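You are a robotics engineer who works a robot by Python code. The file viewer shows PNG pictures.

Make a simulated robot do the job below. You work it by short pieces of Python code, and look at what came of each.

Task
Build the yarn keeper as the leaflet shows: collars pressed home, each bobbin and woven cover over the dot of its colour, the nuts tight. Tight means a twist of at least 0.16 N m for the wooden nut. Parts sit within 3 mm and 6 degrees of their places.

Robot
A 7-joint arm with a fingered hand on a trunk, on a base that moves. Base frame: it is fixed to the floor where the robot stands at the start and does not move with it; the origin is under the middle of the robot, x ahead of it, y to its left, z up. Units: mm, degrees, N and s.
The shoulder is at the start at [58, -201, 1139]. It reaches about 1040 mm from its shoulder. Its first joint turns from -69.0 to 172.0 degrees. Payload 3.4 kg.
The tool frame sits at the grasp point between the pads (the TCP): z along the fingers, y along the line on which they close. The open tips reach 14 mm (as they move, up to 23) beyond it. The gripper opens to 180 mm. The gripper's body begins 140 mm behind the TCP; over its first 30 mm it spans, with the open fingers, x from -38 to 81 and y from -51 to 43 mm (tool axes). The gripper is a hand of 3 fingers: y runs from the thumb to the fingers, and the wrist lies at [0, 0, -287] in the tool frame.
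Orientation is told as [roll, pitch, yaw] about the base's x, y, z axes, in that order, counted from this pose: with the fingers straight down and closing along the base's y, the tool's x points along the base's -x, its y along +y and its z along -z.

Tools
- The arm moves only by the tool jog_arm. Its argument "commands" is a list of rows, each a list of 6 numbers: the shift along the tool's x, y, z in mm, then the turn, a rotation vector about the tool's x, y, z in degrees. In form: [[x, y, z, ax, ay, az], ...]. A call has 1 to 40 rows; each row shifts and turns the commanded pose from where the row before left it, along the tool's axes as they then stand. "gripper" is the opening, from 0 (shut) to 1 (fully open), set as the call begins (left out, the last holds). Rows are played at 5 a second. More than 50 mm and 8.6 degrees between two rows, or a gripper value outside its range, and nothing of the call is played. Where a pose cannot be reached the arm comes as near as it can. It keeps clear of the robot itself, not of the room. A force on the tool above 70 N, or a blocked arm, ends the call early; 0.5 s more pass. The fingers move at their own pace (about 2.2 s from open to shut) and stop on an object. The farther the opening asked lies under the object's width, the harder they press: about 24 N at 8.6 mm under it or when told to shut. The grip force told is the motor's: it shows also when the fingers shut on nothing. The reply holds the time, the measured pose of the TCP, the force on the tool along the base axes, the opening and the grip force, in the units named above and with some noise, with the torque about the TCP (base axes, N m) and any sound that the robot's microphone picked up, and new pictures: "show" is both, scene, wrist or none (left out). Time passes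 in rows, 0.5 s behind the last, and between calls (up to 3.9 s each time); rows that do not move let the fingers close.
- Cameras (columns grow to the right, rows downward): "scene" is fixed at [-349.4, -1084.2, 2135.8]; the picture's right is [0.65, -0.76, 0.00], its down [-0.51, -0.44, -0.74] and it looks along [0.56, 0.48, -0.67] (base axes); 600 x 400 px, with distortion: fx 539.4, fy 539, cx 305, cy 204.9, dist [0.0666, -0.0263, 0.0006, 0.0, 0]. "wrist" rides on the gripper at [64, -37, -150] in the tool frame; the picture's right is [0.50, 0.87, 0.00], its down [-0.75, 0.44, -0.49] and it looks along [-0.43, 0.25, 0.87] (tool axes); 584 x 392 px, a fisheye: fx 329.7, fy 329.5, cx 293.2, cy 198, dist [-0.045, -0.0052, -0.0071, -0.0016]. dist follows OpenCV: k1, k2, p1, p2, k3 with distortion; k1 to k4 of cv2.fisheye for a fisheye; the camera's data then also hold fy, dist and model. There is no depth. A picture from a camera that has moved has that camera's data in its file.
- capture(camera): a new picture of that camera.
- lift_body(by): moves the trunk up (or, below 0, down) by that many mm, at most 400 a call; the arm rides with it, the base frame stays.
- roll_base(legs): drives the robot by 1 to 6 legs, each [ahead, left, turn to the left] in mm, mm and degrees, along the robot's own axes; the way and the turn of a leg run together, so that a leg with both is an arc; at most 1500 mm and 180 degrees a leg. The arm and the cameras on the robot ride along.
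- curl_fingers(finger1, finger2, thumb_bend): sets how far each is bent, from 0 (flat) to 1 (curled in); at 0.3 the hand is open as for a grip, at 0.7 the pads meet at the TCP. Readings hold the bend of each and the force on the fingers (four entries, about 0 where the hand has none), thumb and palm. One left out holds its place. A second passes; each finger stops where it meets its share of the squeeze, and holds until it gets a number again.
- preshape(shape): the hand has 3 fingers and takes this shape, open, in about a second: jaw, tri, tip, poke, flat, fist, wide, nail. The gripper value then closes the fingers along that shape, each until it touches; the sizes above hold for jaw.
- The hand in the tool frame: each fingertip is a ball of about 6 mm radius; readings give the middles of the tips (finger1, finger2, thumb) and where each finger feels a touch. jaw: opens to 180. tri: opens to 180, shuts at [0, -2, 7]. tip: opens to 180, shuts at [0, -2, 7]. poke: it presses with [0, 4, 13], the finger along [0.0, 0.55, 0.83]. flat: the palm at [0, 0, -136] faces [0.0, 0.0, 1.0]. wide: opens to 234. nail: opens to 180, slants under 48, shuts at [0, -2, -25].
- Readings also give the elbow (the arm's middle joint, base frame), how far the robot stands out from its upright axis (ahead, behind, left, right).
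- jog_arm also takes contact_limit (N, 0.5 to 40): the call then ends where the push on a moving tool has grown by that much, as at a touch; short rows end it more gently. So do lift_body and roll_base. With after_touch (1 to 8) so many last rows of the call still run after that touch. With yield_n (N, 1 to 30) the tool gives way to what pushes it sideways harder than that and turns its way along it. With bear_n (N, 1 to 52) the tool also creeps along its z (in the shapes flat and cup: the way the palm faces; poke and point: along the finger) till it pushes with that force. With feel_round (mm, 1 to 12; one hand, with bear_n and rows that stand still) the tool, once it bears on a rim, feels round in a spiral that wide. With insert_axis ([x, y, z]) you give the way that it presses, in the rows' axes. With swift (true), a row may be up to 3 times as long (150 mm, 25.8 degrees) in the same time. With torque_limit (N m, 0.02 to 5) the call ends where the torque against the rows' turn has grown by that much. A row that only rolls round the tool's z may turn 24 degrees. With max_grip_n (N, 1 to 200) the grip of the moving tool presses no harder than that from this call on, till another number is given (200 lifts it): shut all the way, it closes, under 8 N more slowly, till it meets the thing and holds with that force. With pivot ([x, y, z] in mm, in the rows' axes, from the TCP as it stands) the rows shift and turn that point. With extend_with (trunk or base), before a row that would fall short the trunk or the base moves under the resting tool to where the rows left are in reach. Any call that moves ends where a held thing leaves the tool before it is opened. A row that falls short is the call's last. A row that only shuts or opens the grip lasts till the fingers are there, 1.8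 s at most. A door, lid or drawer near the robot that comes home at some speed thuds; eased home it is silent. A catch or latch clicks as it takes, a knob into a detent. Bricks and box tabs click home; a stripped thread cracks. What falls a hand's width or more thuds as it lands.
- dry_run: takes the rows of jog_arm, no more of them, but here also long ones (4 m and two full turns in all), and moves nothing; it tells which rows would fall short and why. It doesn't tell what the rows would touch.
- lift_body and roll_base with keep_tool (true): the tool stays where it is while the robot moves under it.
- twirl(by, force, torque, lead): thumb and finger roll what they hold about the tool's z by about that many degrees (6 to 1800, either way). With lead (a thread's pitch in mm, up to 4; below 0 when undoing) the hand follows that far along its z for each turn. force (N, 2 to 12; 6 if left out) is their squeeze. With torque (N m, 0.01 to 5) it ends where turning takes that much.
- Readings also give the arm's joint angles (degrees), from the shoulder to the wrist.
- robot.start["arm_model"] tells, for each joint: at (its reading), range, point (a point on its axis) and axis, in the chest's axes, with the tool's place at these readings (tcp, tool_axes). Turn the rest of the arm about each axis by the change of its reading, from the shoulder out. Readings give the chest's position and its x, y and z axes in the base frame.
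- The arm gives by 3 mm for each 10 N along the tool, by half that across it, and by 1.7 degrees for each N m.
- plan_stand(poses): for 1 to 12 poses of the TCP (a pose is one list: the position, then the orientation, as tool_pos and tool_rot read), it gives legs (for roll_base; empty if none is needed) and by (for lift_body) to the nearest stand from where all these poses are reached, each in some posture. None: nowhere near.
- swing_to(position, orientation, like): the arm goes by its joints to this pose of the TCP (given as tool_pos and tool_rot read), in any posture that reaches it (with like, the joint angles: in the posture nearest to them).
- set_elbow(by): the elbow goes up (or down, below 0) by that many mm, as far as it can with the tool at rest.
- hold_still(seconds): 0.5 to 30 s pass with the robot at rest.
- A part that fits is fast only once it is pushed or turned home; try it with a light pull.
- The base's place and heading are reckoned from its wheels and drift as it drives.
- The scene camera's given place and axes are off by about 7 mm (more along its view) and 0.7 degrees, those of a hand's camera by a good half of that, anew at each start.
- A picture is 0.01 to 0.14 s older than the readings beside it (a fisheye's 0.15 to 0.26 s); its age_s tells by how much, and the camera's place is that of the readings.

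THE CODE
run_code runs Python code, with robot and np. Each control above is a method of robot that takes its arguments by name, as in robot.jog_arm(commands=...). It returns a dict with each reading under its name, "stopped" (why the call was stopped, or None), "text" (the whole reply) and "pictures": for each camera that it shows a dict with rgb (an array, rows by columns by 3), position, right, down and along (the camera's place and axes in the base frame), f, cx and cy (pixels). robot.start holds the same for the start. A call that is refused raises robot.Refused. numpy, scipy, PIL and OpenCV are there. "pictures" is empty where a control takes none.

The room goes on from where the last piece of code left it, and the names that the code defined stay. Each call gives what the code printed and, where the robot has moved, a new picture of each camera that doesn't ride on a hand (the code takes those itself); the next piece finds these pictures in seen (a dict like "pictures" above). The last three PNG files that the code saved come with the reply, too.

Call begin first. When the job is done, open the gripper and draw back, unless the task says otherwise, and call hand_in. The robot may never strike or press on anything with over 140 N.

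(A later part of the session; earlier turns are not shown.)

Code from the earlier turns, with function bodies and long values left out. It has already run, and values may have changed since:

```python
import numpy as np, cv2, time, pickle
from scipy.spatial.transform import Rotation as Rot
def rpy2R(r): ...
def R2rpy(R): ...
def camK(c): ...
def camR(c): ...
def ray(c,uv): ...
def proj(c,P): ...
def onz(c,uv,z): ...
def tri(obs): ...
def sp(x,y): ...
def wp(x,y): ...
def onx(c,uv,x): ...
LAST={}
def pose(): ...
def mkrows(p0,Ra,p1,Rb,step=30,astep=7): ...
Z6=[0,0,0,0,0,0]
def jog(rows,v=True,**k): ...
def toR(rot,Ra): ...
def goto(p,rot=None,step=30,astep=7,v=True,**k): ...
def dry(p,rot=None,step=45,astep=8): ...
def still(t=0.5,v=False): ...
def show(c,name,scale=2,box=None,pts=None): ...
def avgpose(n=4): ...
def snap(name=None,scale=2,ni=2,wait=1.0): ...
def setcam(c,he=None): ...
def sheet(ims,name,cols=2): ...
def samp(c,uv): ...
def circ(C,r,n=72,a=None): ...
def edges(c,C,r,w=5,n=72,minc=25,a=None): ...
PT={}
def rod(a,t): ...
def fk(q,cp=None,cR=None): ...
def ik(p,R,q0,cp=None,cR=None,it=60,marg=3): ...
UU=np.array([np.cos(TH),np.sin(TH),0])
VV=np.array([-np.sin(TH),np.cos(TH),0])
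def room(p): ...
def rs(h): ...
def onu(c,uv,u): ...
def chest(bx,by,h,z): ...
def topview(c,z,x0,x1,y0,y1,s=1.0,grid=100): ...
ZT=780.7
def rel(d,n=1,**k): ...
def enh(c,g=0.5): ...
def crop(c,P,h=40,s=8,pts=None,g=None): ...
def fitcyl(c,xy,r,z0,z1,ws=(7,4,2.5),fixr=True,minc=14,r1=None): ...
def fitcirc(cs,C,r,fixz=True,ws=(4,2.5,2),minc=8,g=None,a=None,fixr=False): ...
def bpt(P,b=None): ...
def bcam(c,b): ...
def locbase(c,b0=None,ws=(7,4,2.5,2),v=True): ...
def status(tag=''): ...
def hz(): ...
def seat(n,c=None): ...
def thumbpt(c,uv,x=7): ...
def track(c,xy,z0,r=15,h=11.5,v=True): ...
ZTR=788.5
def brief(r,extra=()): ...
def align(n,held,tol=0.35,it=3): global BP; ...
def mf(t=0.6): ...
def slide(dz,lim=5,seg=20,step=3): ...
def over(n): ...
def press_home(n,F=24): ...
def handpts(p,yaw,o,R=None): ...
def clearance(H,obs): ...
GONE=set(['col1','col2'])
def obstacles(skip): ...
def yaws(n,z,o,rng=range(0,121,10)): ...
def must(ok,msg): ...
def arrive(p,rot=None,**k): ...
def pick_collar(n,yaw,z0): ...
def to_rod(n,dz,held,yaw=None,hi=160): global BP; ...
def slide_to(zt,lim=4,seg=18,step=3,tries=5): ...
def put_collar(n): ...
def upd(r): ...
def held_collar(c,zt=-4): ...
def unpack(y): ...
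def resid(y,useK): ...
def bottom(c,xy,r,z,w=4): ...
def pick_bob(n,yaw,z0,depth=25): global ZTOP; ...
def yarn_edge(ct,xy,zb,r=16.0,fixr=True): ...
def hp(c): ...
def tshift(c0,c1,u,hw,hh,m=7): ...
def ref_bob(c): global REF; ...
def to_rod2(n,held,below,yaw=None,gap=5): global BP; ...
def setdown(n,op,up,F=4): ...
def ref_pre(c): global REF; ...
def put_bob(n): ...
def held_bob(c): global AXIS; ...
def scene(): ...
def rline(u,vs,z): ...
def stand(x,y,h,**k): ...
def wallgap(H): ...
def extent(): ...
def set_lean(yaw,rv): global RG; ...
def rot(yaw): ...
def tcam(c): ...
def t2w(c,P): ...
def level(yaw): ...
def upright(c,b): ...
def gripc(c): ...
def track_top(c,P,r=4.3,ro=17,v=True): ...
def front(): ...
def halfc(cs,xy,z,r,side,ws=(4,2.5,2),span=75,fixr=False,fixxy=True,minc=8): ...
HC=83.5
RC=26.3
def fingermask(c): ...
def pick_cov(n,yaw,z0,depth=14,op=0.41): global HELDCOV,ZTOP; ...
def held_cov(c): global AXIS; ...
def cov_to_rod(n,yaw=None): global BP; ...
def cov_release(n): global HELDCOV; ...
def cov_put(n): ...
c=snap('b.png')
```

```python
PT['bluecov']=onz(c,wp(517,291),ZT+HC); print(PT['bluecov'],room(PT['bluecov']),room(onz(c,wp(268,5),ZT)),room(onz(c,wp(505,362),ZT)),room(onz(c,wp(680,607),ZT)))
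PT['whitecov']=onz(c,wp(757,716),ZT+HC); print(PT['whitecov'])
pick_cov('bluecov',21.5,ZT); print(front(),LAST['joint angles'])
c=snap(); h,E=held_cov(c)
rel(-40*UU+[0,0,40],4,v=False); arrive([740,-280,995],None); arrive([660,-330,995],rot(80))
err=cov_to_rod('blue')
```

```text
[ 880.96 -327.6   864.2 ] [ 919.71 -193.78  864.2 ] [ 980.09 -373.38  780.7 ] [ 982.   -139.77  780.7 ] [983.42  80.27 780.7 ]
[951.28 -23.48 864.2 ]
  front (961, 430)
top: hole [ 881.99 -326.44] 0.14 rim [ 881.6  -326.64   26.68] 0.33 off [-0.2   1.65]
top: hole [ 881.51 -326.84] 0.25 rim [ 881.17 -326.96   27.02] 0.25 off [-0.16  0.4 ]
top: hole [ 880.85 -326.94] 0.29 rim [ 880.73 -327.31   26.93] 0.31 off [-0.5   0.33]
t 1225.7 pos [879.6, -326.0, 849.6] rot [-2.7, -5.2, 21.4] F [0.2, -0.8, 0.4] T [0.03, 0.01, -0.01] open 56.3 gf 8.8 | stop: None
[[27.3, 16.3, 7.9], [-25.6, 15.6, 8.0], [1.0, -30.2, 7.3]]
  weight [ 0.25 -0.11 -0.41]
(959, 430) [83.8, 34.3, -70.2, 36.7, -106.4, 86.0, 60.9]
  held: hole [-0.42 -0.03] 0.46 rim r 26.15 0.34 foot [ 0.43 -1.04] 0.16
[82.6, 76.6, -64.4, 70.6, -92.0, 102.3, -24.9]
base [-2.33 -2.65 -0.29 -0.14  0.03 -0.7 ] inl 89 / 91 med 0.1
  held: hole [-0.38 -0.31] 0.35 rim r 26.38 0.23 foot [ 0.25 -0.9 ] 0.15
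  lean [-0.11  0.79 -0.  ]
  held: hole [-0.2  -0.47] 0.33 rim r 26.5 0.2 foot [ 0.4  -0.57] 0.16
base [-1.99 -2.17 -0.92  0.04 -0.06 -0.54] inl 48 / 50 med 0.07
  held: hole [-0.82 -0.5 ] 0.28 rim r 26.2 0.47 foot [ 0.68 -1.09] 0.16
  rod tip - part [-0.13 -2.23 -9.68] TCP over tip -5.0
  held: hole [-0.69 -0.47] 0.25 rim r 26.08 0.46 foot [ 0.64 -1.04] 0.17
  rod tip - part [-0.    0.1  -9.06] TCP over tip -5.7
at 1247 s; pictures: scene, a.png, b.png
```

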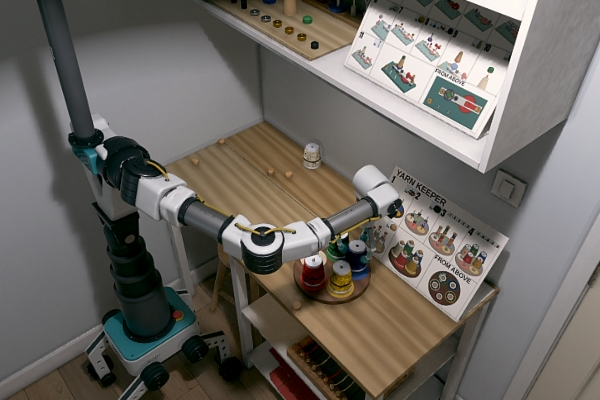

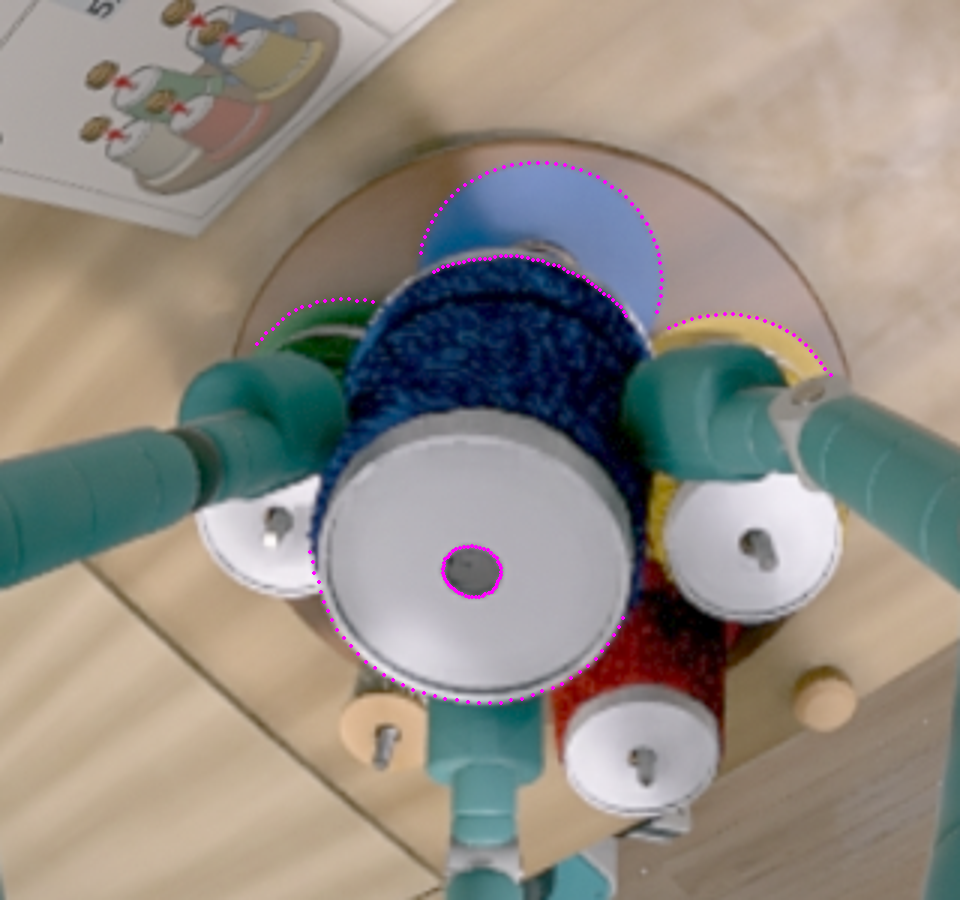

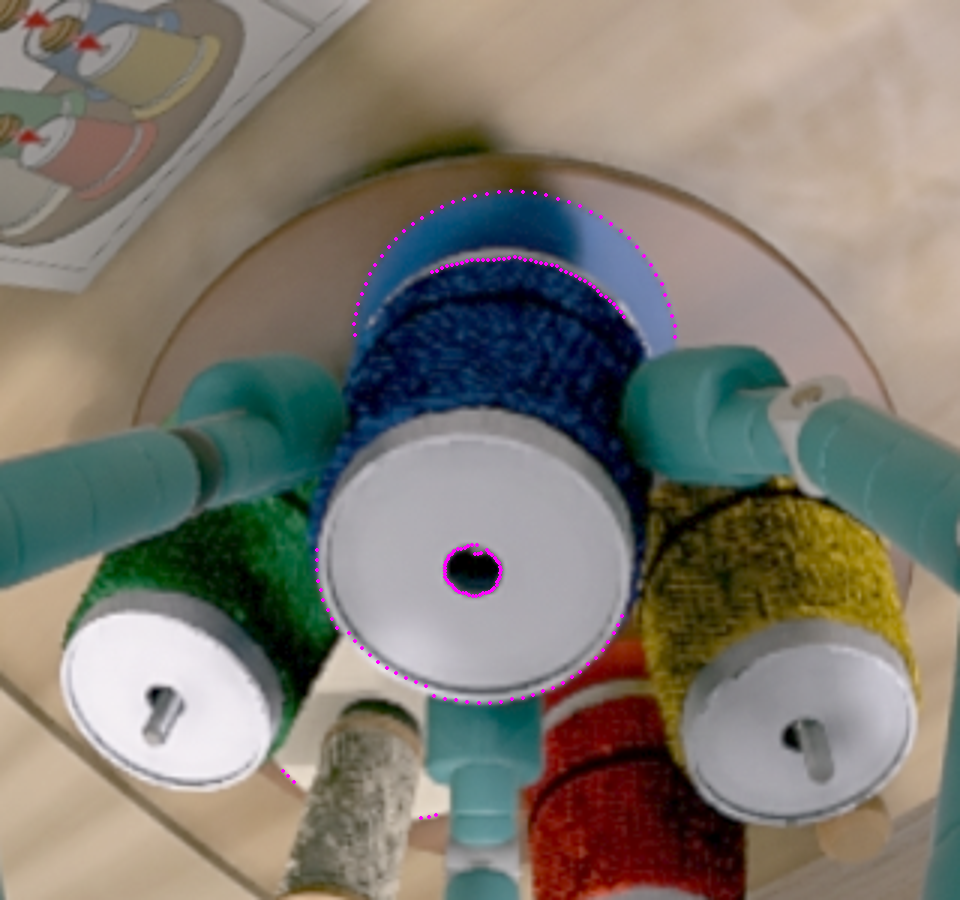

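```python
cov_put('blue')
arrive([700,-260,965],rot(60))
set_lean(21.5,-12*VV)
arrive([850,-20,940],rot(21.5),gripper=0.38); print(front(),LAST['joint angles'])
dry(PT['whitecov']+[0,0,60],rot(21.5)); dry(PT['whitecov']+[0,0,-15],rot(21.5))
arrive([915,-15,925],rot(21.5)); print(front(),LAST['joint angles'],room(pose()[0]))
c=snap('b.png')
```

```text
seat [0.03 0.27 0.06] top over dot 93.13
base [-1.88 -1.94  0.3   0.05  0.07 -0.64] inl 112 / 119 med 0.11
  cover top offset [-0.76  0.61] 0.08
(888, 430) [84.1, 23.7, -69.5, 72.1, -111.9, 94.6, 103.9]
every row is in reach
fingertips at the last pose, as now bent (base frame): [[915.0, -17.0, 909.0], [978.0, 9.0, 921.0], [968.0, -60.0, 921.0]]
every row is in reach
fingertips at the last pose, as now bent (base frame): [[915.0, -17.0, 834.0], [978.0, 9.0, 846.0], [968.0, -60.0, 846.0]]
(945, 430) [85.6, 15.2, -70.0, 53.2, -114.1, 89.7, 94.6] [907.04 120.59 925.5 ]
at 1267 s; pictures: scene, a.png, c.png, b.png
```

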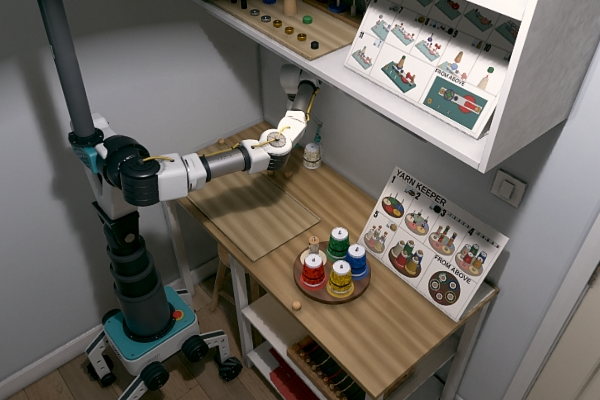

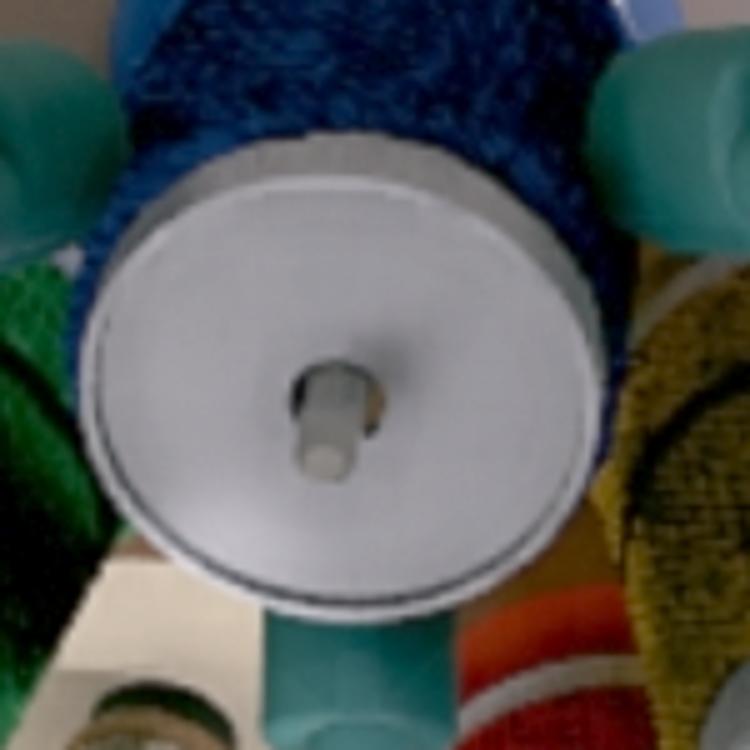

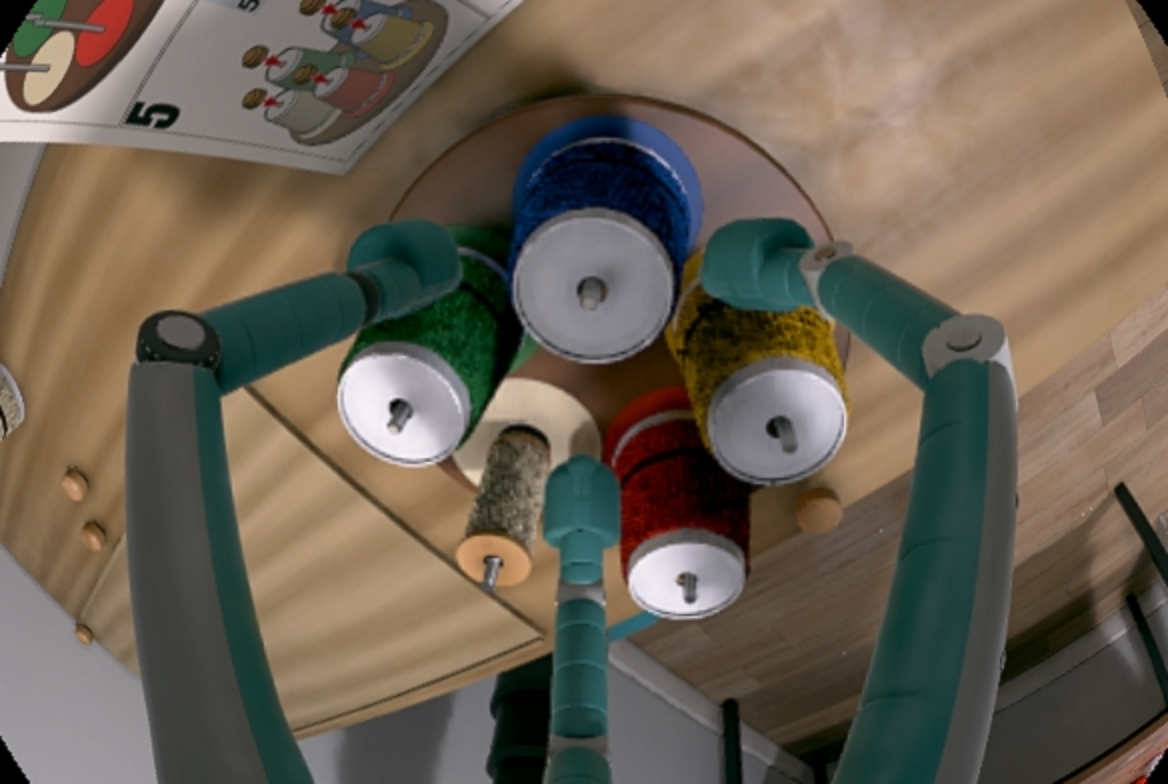

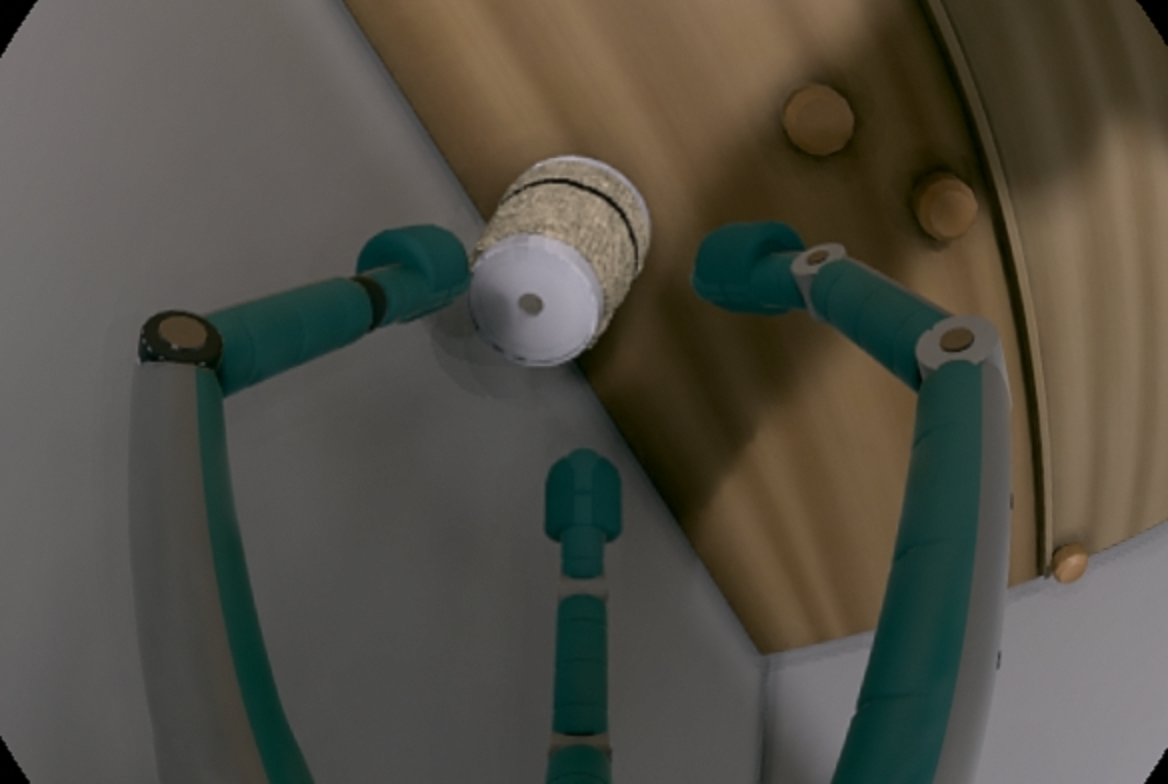

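```python
PT['whitecov']=onz(c,wp(530,304),ZT+HC); print(PT['whitecov'],room(PT['whitecov']),room(onz(c,wp(345,3),ZT)),room(onz(c,wp(600,400),ZT)),room(onz(c,wp(760,652),ZT)))
set_lean(21.5,-15*VV)
arrive([915,-15,915],rot(21.5),gripper=0.37); print(front(),room(pose()[0]))
tgt=PT['whitecov']+[0,0,40]-1.5*UU
for k in (0.6,1.0):
    p=pose()[0]; r=rel((tgt-p)*k,6,contact_limit=2); print(front(),room(pose()[0]),LAST['joint angles']); must(not r['stopped'],'touched')
c=snap('b.png')
```

```text
[950.08 -17.64 864.2 ] [942.25 122.99 864.2 ] [979.81 -35.19 780.7 ] [982.41 216.42 780.7 ] [984.8  479.04 780.7 ]
(944, 430) [907.4  121.56 915.4 ]
t 1270.1 pos [935.7, -17.0, 908.5] rot [-7.8, -13.0, 21.9] F [0.6, -0.2, -0.2] T [-0.03, 0.02, 0.0] open 65.8 gf 0.0 | stop: None
(964, 430) [927.93 121.49 908.5 ] [84.5, 14.3, -70.6, 51.2, -116.5, 85.2, 94.5]
t 1271.8 pos [948.4, -15.3, 905.0] rot [-7.8, -13.0, 21.9] F [0.0, -0.6, -0.1] T [-0.03, 0.0, -0.01] open 65.8 gf 0.0 | stop: None
(977, 430) [940.24 125.05 905.  ] [84.8, 12.2, -70.5, 46.5, -116.7, 83.9, 92.1]
at 1273 s; pictures: scene, b.png
```

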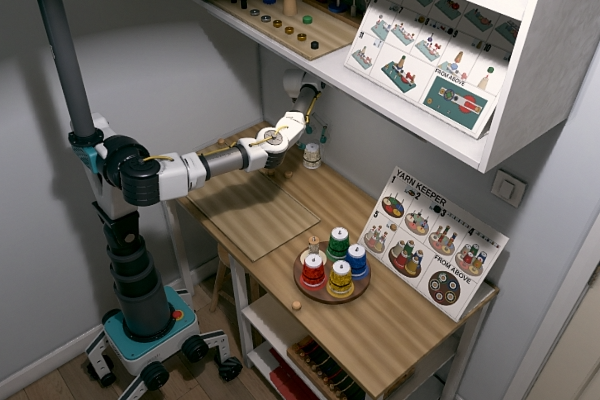

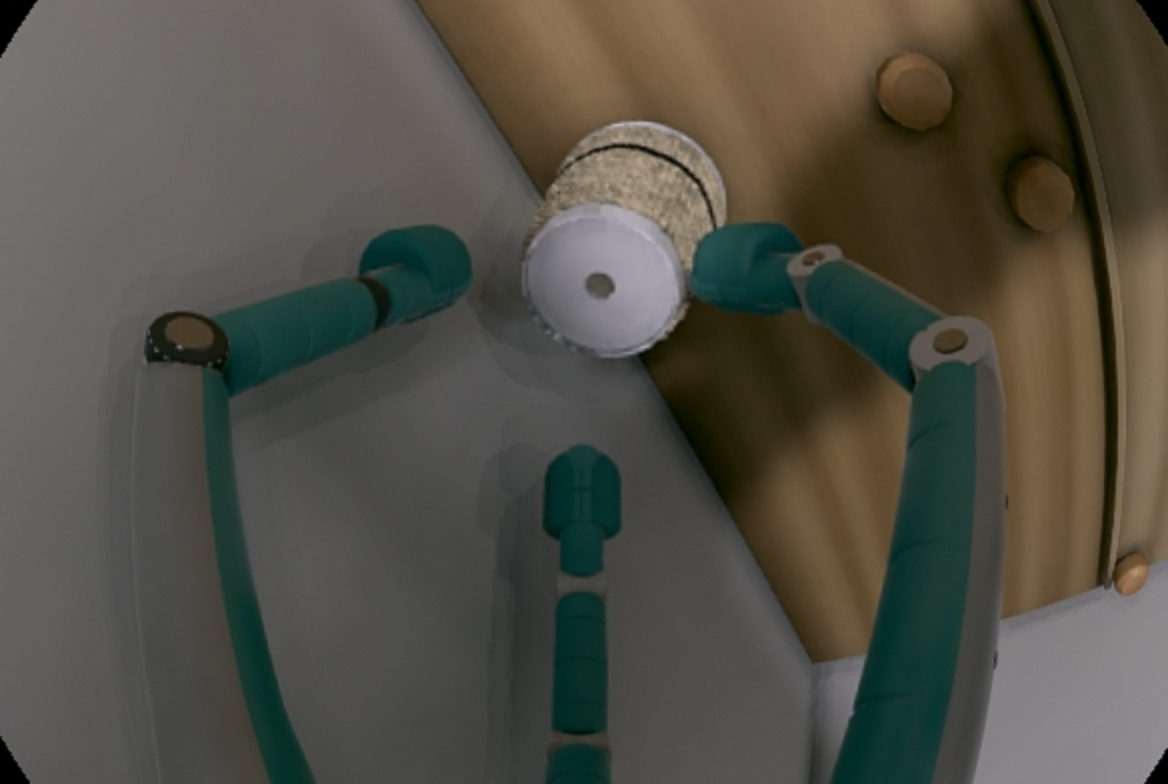

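```python
P=PT['whitecov']
P,d,E,e=track_top(c,P,4.3,RC); d=d-1.0*UU[:2]
rel(np.r_[d,0],contact_limit=2,v=False)
r=rel([0,0,P[2]-2-c['tp'][2]],16,contact_limit=2); must(not r['stopped'],'touched')
c=snap(); P,d,E,e=track_top(c,P,4.3,RC); d=d-0.5*UU[:2]
r=rel(np.r_[d,P[2]-15-t2w(c,[0,0,0])[2]],6,contact_limit=2); print(front()); must(not r['stopped'],'touched')
c=snap(); P,d,E,e=track_top(c,P,4.3,RC); show(enh(c,.6),'a.png',3,(160,60,420,300),E); print(LAST['mean force'],LAST.get('touch'))
```

```text
top: hole [950.28 -18.73] 0.29 rim [948.94 -18.33  26.33] 0.35 off [ 0.57 -2.31]
t 1277.3 pos [948.5, -17.9, 861.6] rot [-7.8, -13.0, 21.9] F [0.7, 0.6, -0.4] T [-0.02, 0.03, -0.04] open 65.8 gf 0.0 | stop: None
top: hole [950.93 -18.05] 0.33 rim [949.81 -18.28  26.65] 0.45 off [ 0.88 -0.11]
t 1279.9 pos [950.5, -17.6, 848.9] rot [-7.8, -13.0, 21.9] F [-0.6, 0.1, 0.2] T [-0.02, 0.02, 0.01] open 65.8 gf 0.1 | stop: None
(978, 430)
top: hole [951.94 -18.4 ] 0.3 rim [951.53 -18.67  26.34] 0.32 off [-0.36  0.31]
[-0.02, 0.04, -0.18] None
at 1281 s; pictures: scene, a.png
```

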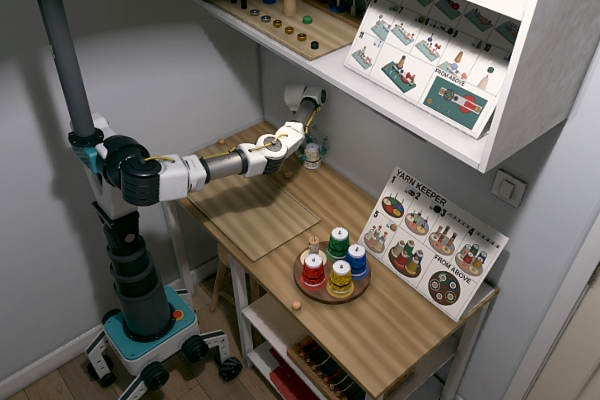

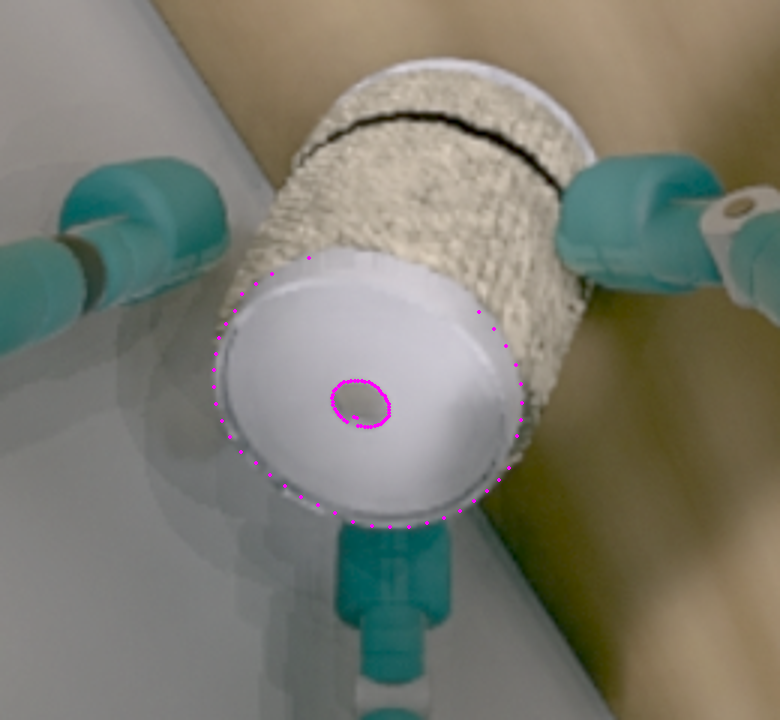

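```python
ZTOP=P[2]-t2w(c,[0,0,0])[2]; held_cov(c)
rel(-0.8*UU,v=False)
jog([Z6]*10,gripper=0,max_grip_n=4); jog([Z6]*4,gripper=0,max_grip_n=7); print(LAST.get('touch'))
c=snap(); held_cov(c); ims=[show(enh(c,.6),None,3,(160,60,420,300))]
r=rel(-4*UU+[0,0,8],4,contact_limit=3); rel(-30*UU+[0,0,25],5,v=False); GONE.add('whitecov'); HELDCOV=True
c=snap(); h,E=held_cov(c); ims.append(show(enh(c,.6),None,3,(160,60,420,300),E)); sheet(ims,'a.png'); print(LAST.get('touch'))
```

```text
held: hole [ 1.33 -0.71] 0.3 rim r 25.93 0.32 foot [ 0.72 -1.07] 0.15
t 1283.9 pos [949.1, -18.3, 848.3] rot [-7.8, -12.9, 22.0] F [-0.4, -0.6, -0.2] T [0.0, 0.0, 0.0] open 56.6 gf 4.3 | stop: None
t 1284.8 pos [949.1, -18.3, 848.3] rot [-7.8, -12.9, 22.0] F [0.0, 0.2, -1.0] T [-0.01, -0.02, -0.01] open 56.9 gf 6.9 | stop: None
[[26.2, 15.7, 8.7], [-26.5, 16.8, 7.3], [-0.3, -30.4, 6.8]]
  held: hole [ 1.88 -0.5 ] 0.52 rim r 26.64 0.45 foot [ 1.87 -2.12] 0.18
t 1287.1 pos [945.2, -16.9, 856.3] rot [-7.7, -12.9, 22.0] F [-1.0, 0.0, -0.1] T [0.02, -0.02, 0.02] open 56.9 gf 7.2 | stop: None
  held: hole [ 1.65 -0.75] 0.43 rim r 26.41 0.26 foot [ 2.13 -2.7 ] 0.18
[[26.2, 14.8, 7.4], [-26.5, 15.4, 6.6], [-0.9, -29.4, 8.0]]
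at 1290 s; pictures: scene, a.png
```

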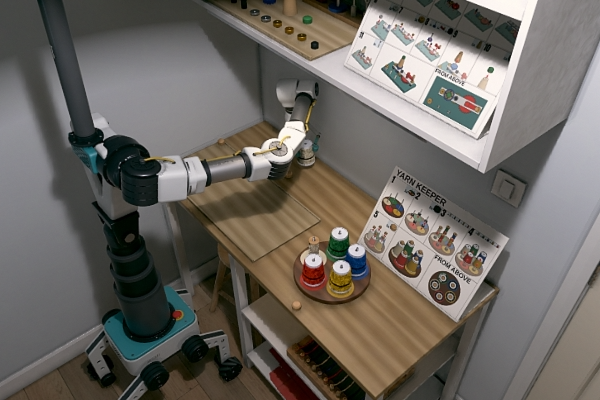

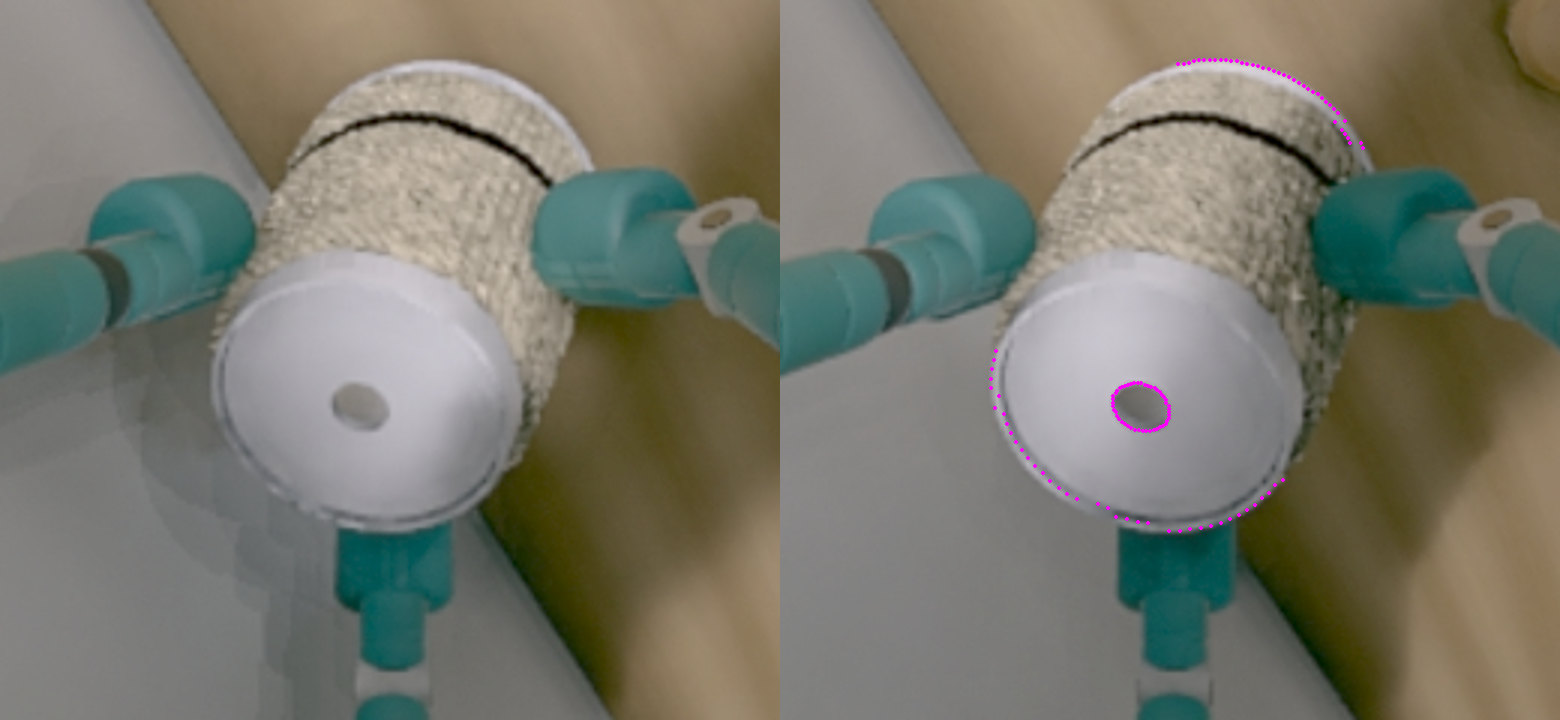

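```python
arrive([800,-40,920],None); arrive([640,-80,900],None)
c=snap(); held_cov(c); upright(c,np.zeros(6))
goto([640,-80,ZTR+HC-ZTOP+10],None,v=False); r=rel([0,0,-16],14,contact_limit=2); must(r['stopped'],'no floor')
jog([Z6]*8,gripper=0.41,v=False); HELDCOV=False
r=rel([0,0,64],8,contact_limit=2,v=False); must(not r['stopped'],'caught')
c=snap(); P,d,E,e=track_top(c,[641,-80,ZTR+HC],4.3,RC); PT['whitecov']=P
RG=np.eye(3)
pick_cov('whitecov',80,ZTR)
c=snap(); h,E=held_cov(c)
rel([0,0,110],5,v=False)
err=cov_to_rod('white')
```

```text
held: hole [ 1.73 -0.46] 0.36 rim r 26.41 0.28 foot [ 2.28 -0.83] 0.14
  lean [ 0.29  0.62 -0.  ]
t 1298.3 pos [640.8, -80.7, 856.3] rot [-7.2, -12.8, 21.8] F [-0.4, -0.2, 0.2] T [-0.04, 0.03, 0.03] open 57.0 gf 7.2 | stop: stopped in row 12: the force on the tool changed by as much as was asked; the commanded pose now lies on the row's line, as far along as the tool got
top: hole [643.33 -80.64] 0.39 rim [644.8  -80.15  25.62] 0.09 off [1.18 0.24]
  front (756, 430)
top: hole [645.85 -80.79] 0.25 rim [645.52 -79.79  25.54] 0.1 off [3.72 0.86]
top: hole [646.82 -81.55] 0.37 rim [646.19 -80.96  25.33] 0.06 off [ 0.11 -0.24]
top: hole [646.55 -81.19] 0.41 rim [646.87 -82.65  25.94] 0.29 off [ 0.13 -0.99]
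t 1322.2 pos [647.3, -81.7, 856.9] rot [0.1, 0.2, 80.2] F [0.0, 0.2, 0.7] T [-0.01, -0.02, 0.02] open 54.3 gf 8.8 | stop: None
[[26.5, 14.4, 7.1], [-25.7, 15.1, 7.3], [0.3, -29.4, 6.7]]
  weight [-0.11 -0.34 -0.45]
  held: hole [-1.2   0.45] 0.39 rim r 26.31 0.29 foot [-2.66  1.34] 0.23
[85.7, 82.0, -69.1, 100.9, -89.0, 102.9, -24.0]
base [-3.99 -2.59 -0.55  0.01 -0.02 -0.52] inl 173 / 196 med 0.18
  held: hole [-0.64 -0.01] 0.32 rim r 26.19 0.21 foot [-1.61 -0.24] 0.2
  lean [0.41 0.73 0.  ]
  held: hole [-0.62  0.04] 0.3 rim r 26.16 0.21 foot [-1.61  0.02] 0.37
base [-1.79 -1.91 -0.75 -0.03  0.03 -0.57] inl 126 / 136 med 0.13
  held: hole [-0.91  0.21] 0.24 rim r 26.15 0.36 foot [-2.02 -0.49] 0.2
  rod tip - part [  0.52   0.72 -10.48] TCP over tip -3.3
  held: hole [-0.7   0.12] 0.22 rim r 26.2 0.21 foot [-1.99 -0.68] 0.17
  rod tip - part [  0.38  -0.6  -11.33] TCP over tip -2.5
  held: hole [-0.72  0.18] 0.28 rim r 26.16 0.21 foot [-2.02 -0.53] 0.18
  rod tip - part [  0.17  -0.3  -10.87] TCP over tip -2.9
at 1344 s; pictures: scene, a.png, b.png
```

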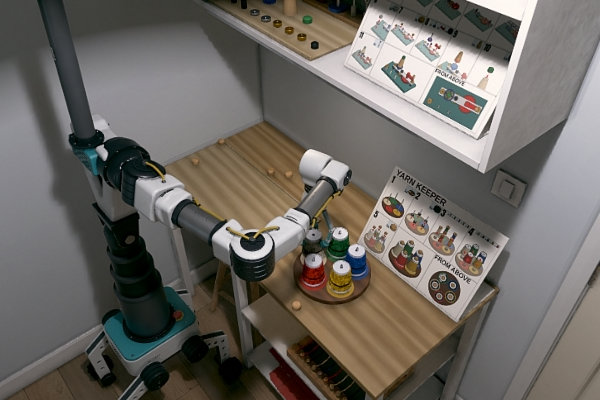

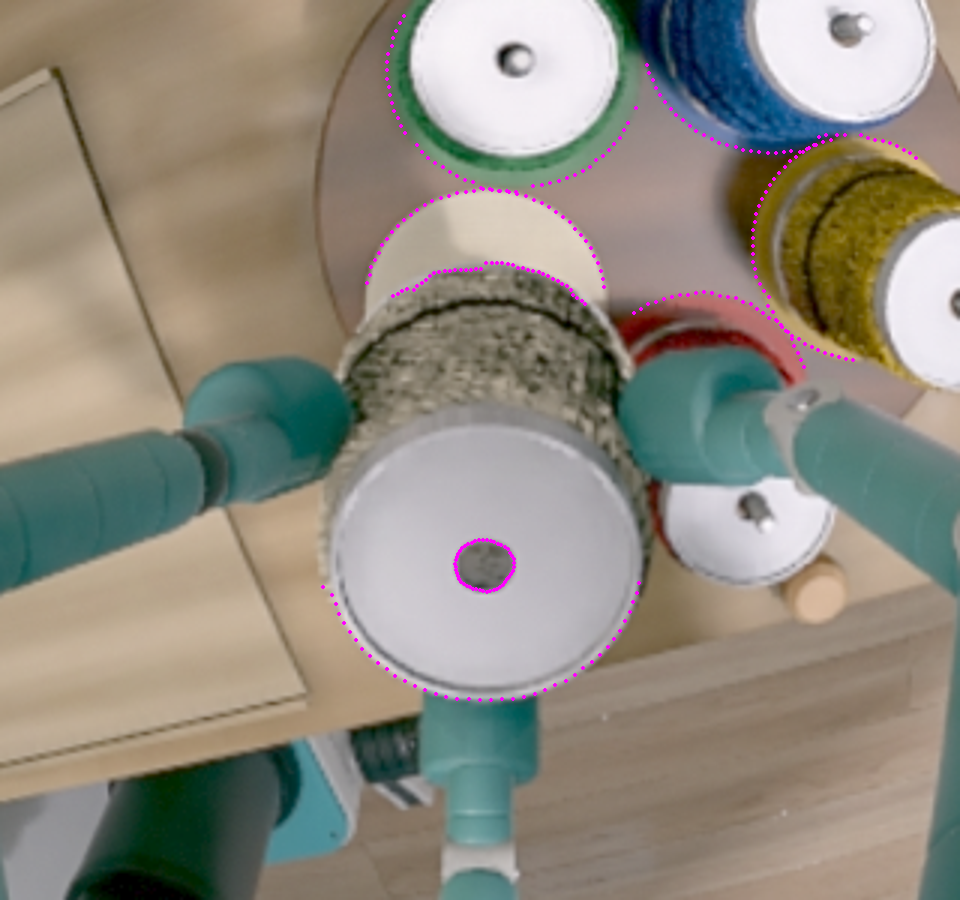

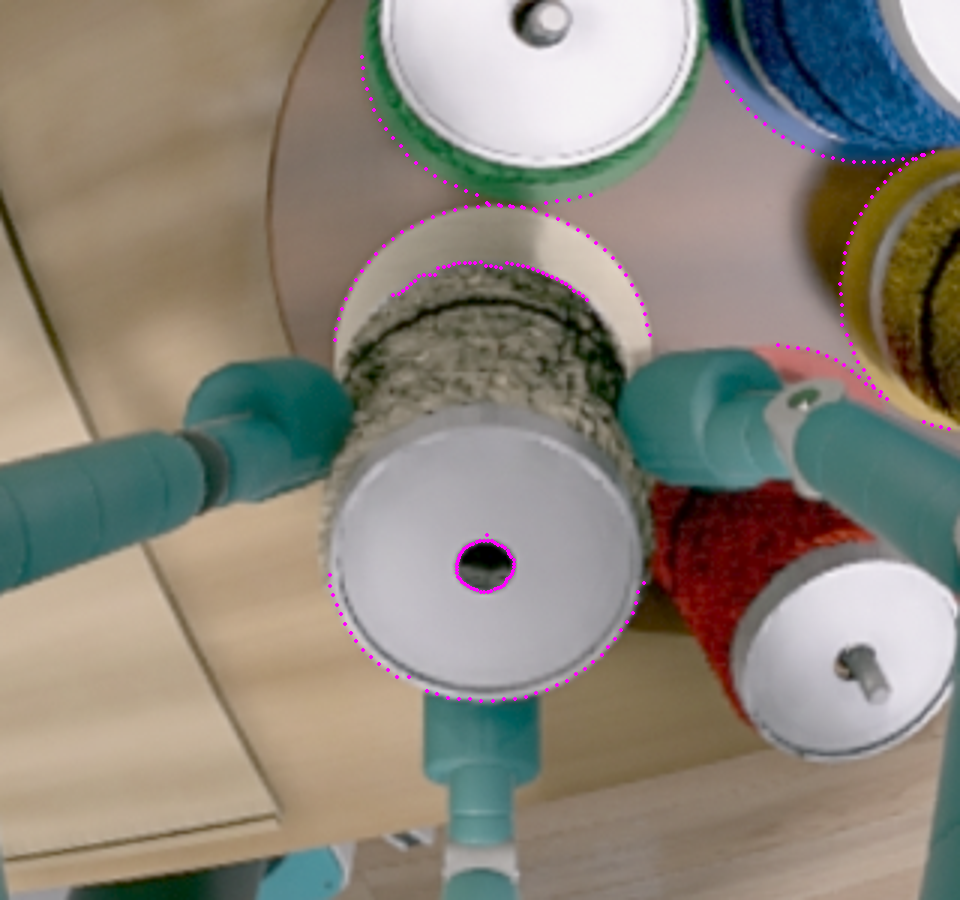

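```python
cov_put('white')
arrive([700,-150,950],rot(70),gripper=0.3)
print(PT['nut2'],PT['nut3'])
arrive([820,0,870],rot(60)); print(front()); ca=snap()
arrive([780,-40,840],rot(20)); print(front()); cb_=snap()
sheet([crop(k,PT[n],32,8,None,.7) for k in (ca,cb_) for n in ('nut2','nut3')],'b.png',2)
```

```text
seat [0.21 0.18 1.35] top over dot 92.62
base [-3.21 -2.61  1.23 -0.   -0.1  -0.63] inl 164 / 186 med 0.14
  cover top offset [-0.08  0.53] 0.11
[833.19  -0.89 792.  ] [798.43  63.29 797.62]
(905, 430)
(871, 430)
at 1365 s; pictures: scene, a.png, c.png, b.png
```

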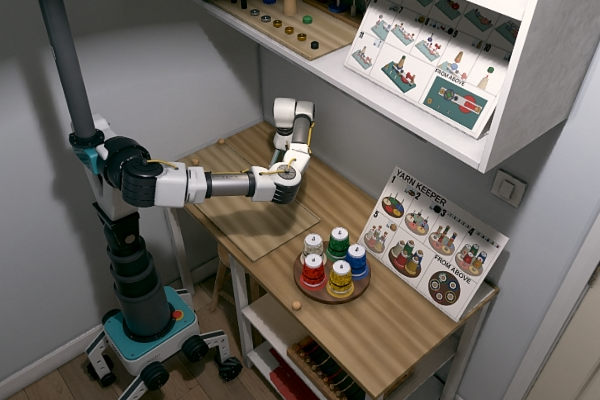

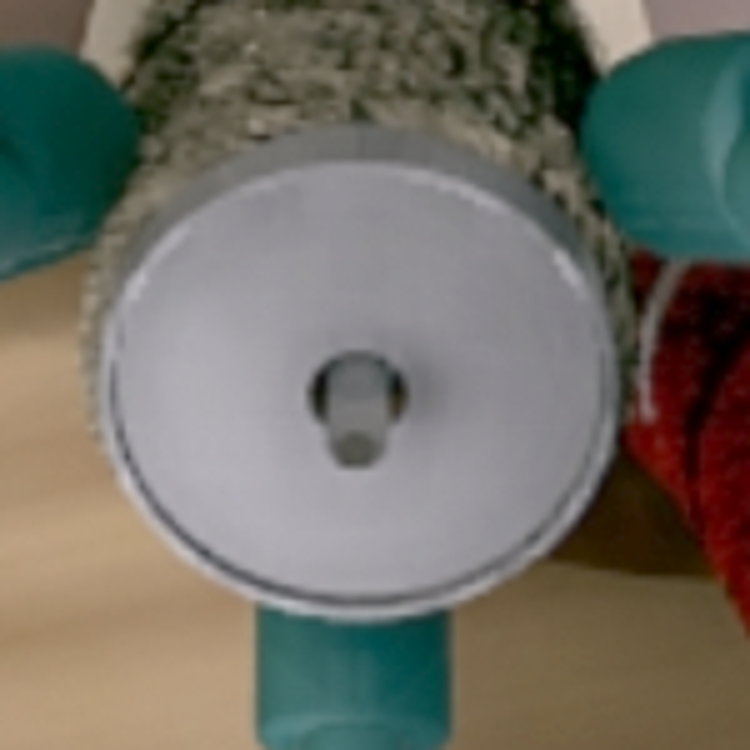

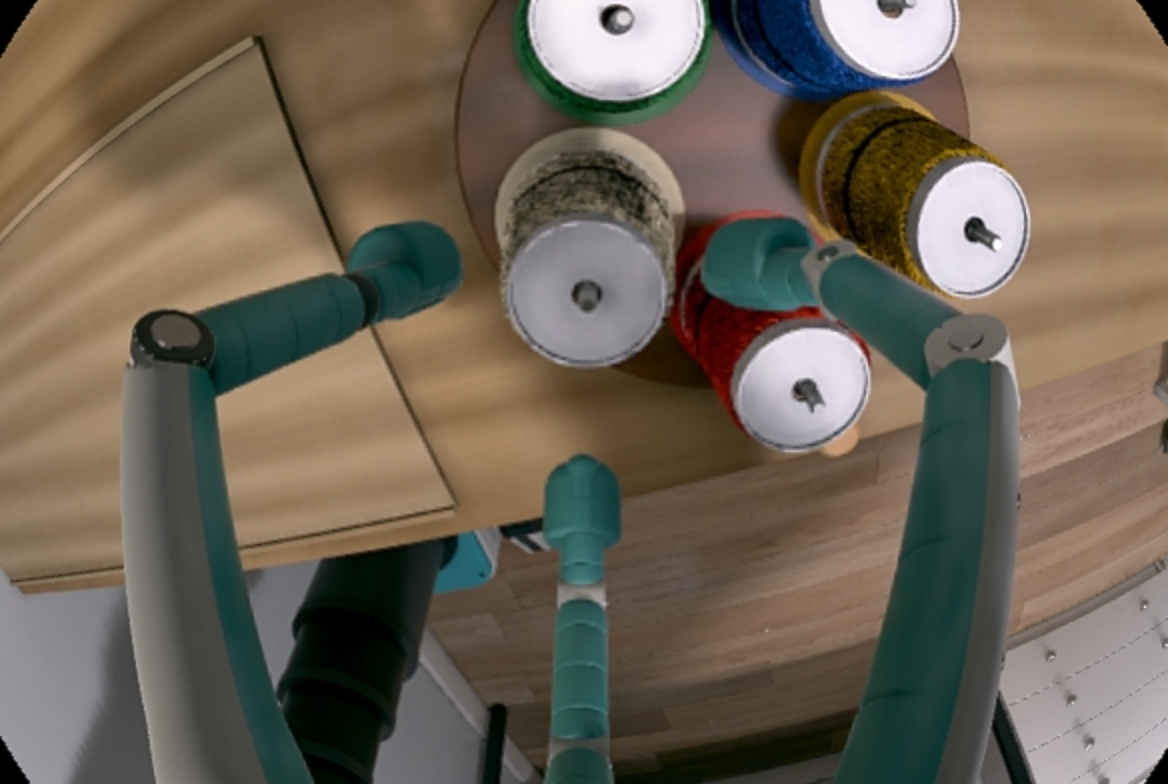

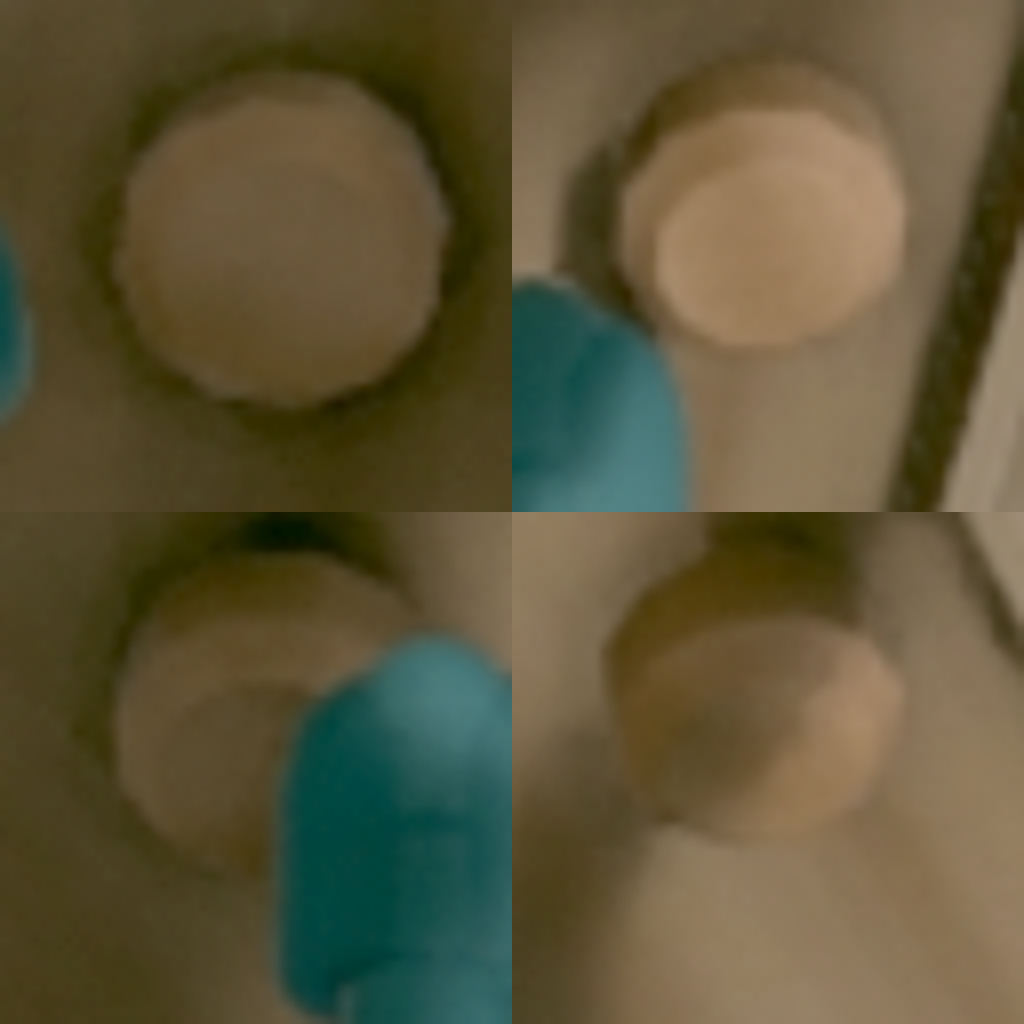

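```python
arrive([740,-90,880],rot(20),gripper=0.9)
R=Rot.from_rotvec(np.radians(35)*np.array([np.sin(np.radians(50)),-np.cos(np.radians(50)),0])).as_matrix()@rot(20)
print(R[:,2]); print(handpts(np.array([760,-70,850]),0,162,R)[:,2].min())
arrive([760,-70,850],R); cc=snap('b.png'); print(cc['position'])
sheet([crop(cc,PT[n],32,12,None,.7) for n in ('nut2','nut3')],'a.png',2)
```

```text
[ 0.37  0.44 -0.82]
819.3153607087065
[ 661.15 -185.47  934.43]
at 1369 s; pictures: scene, b.png, a.png
```

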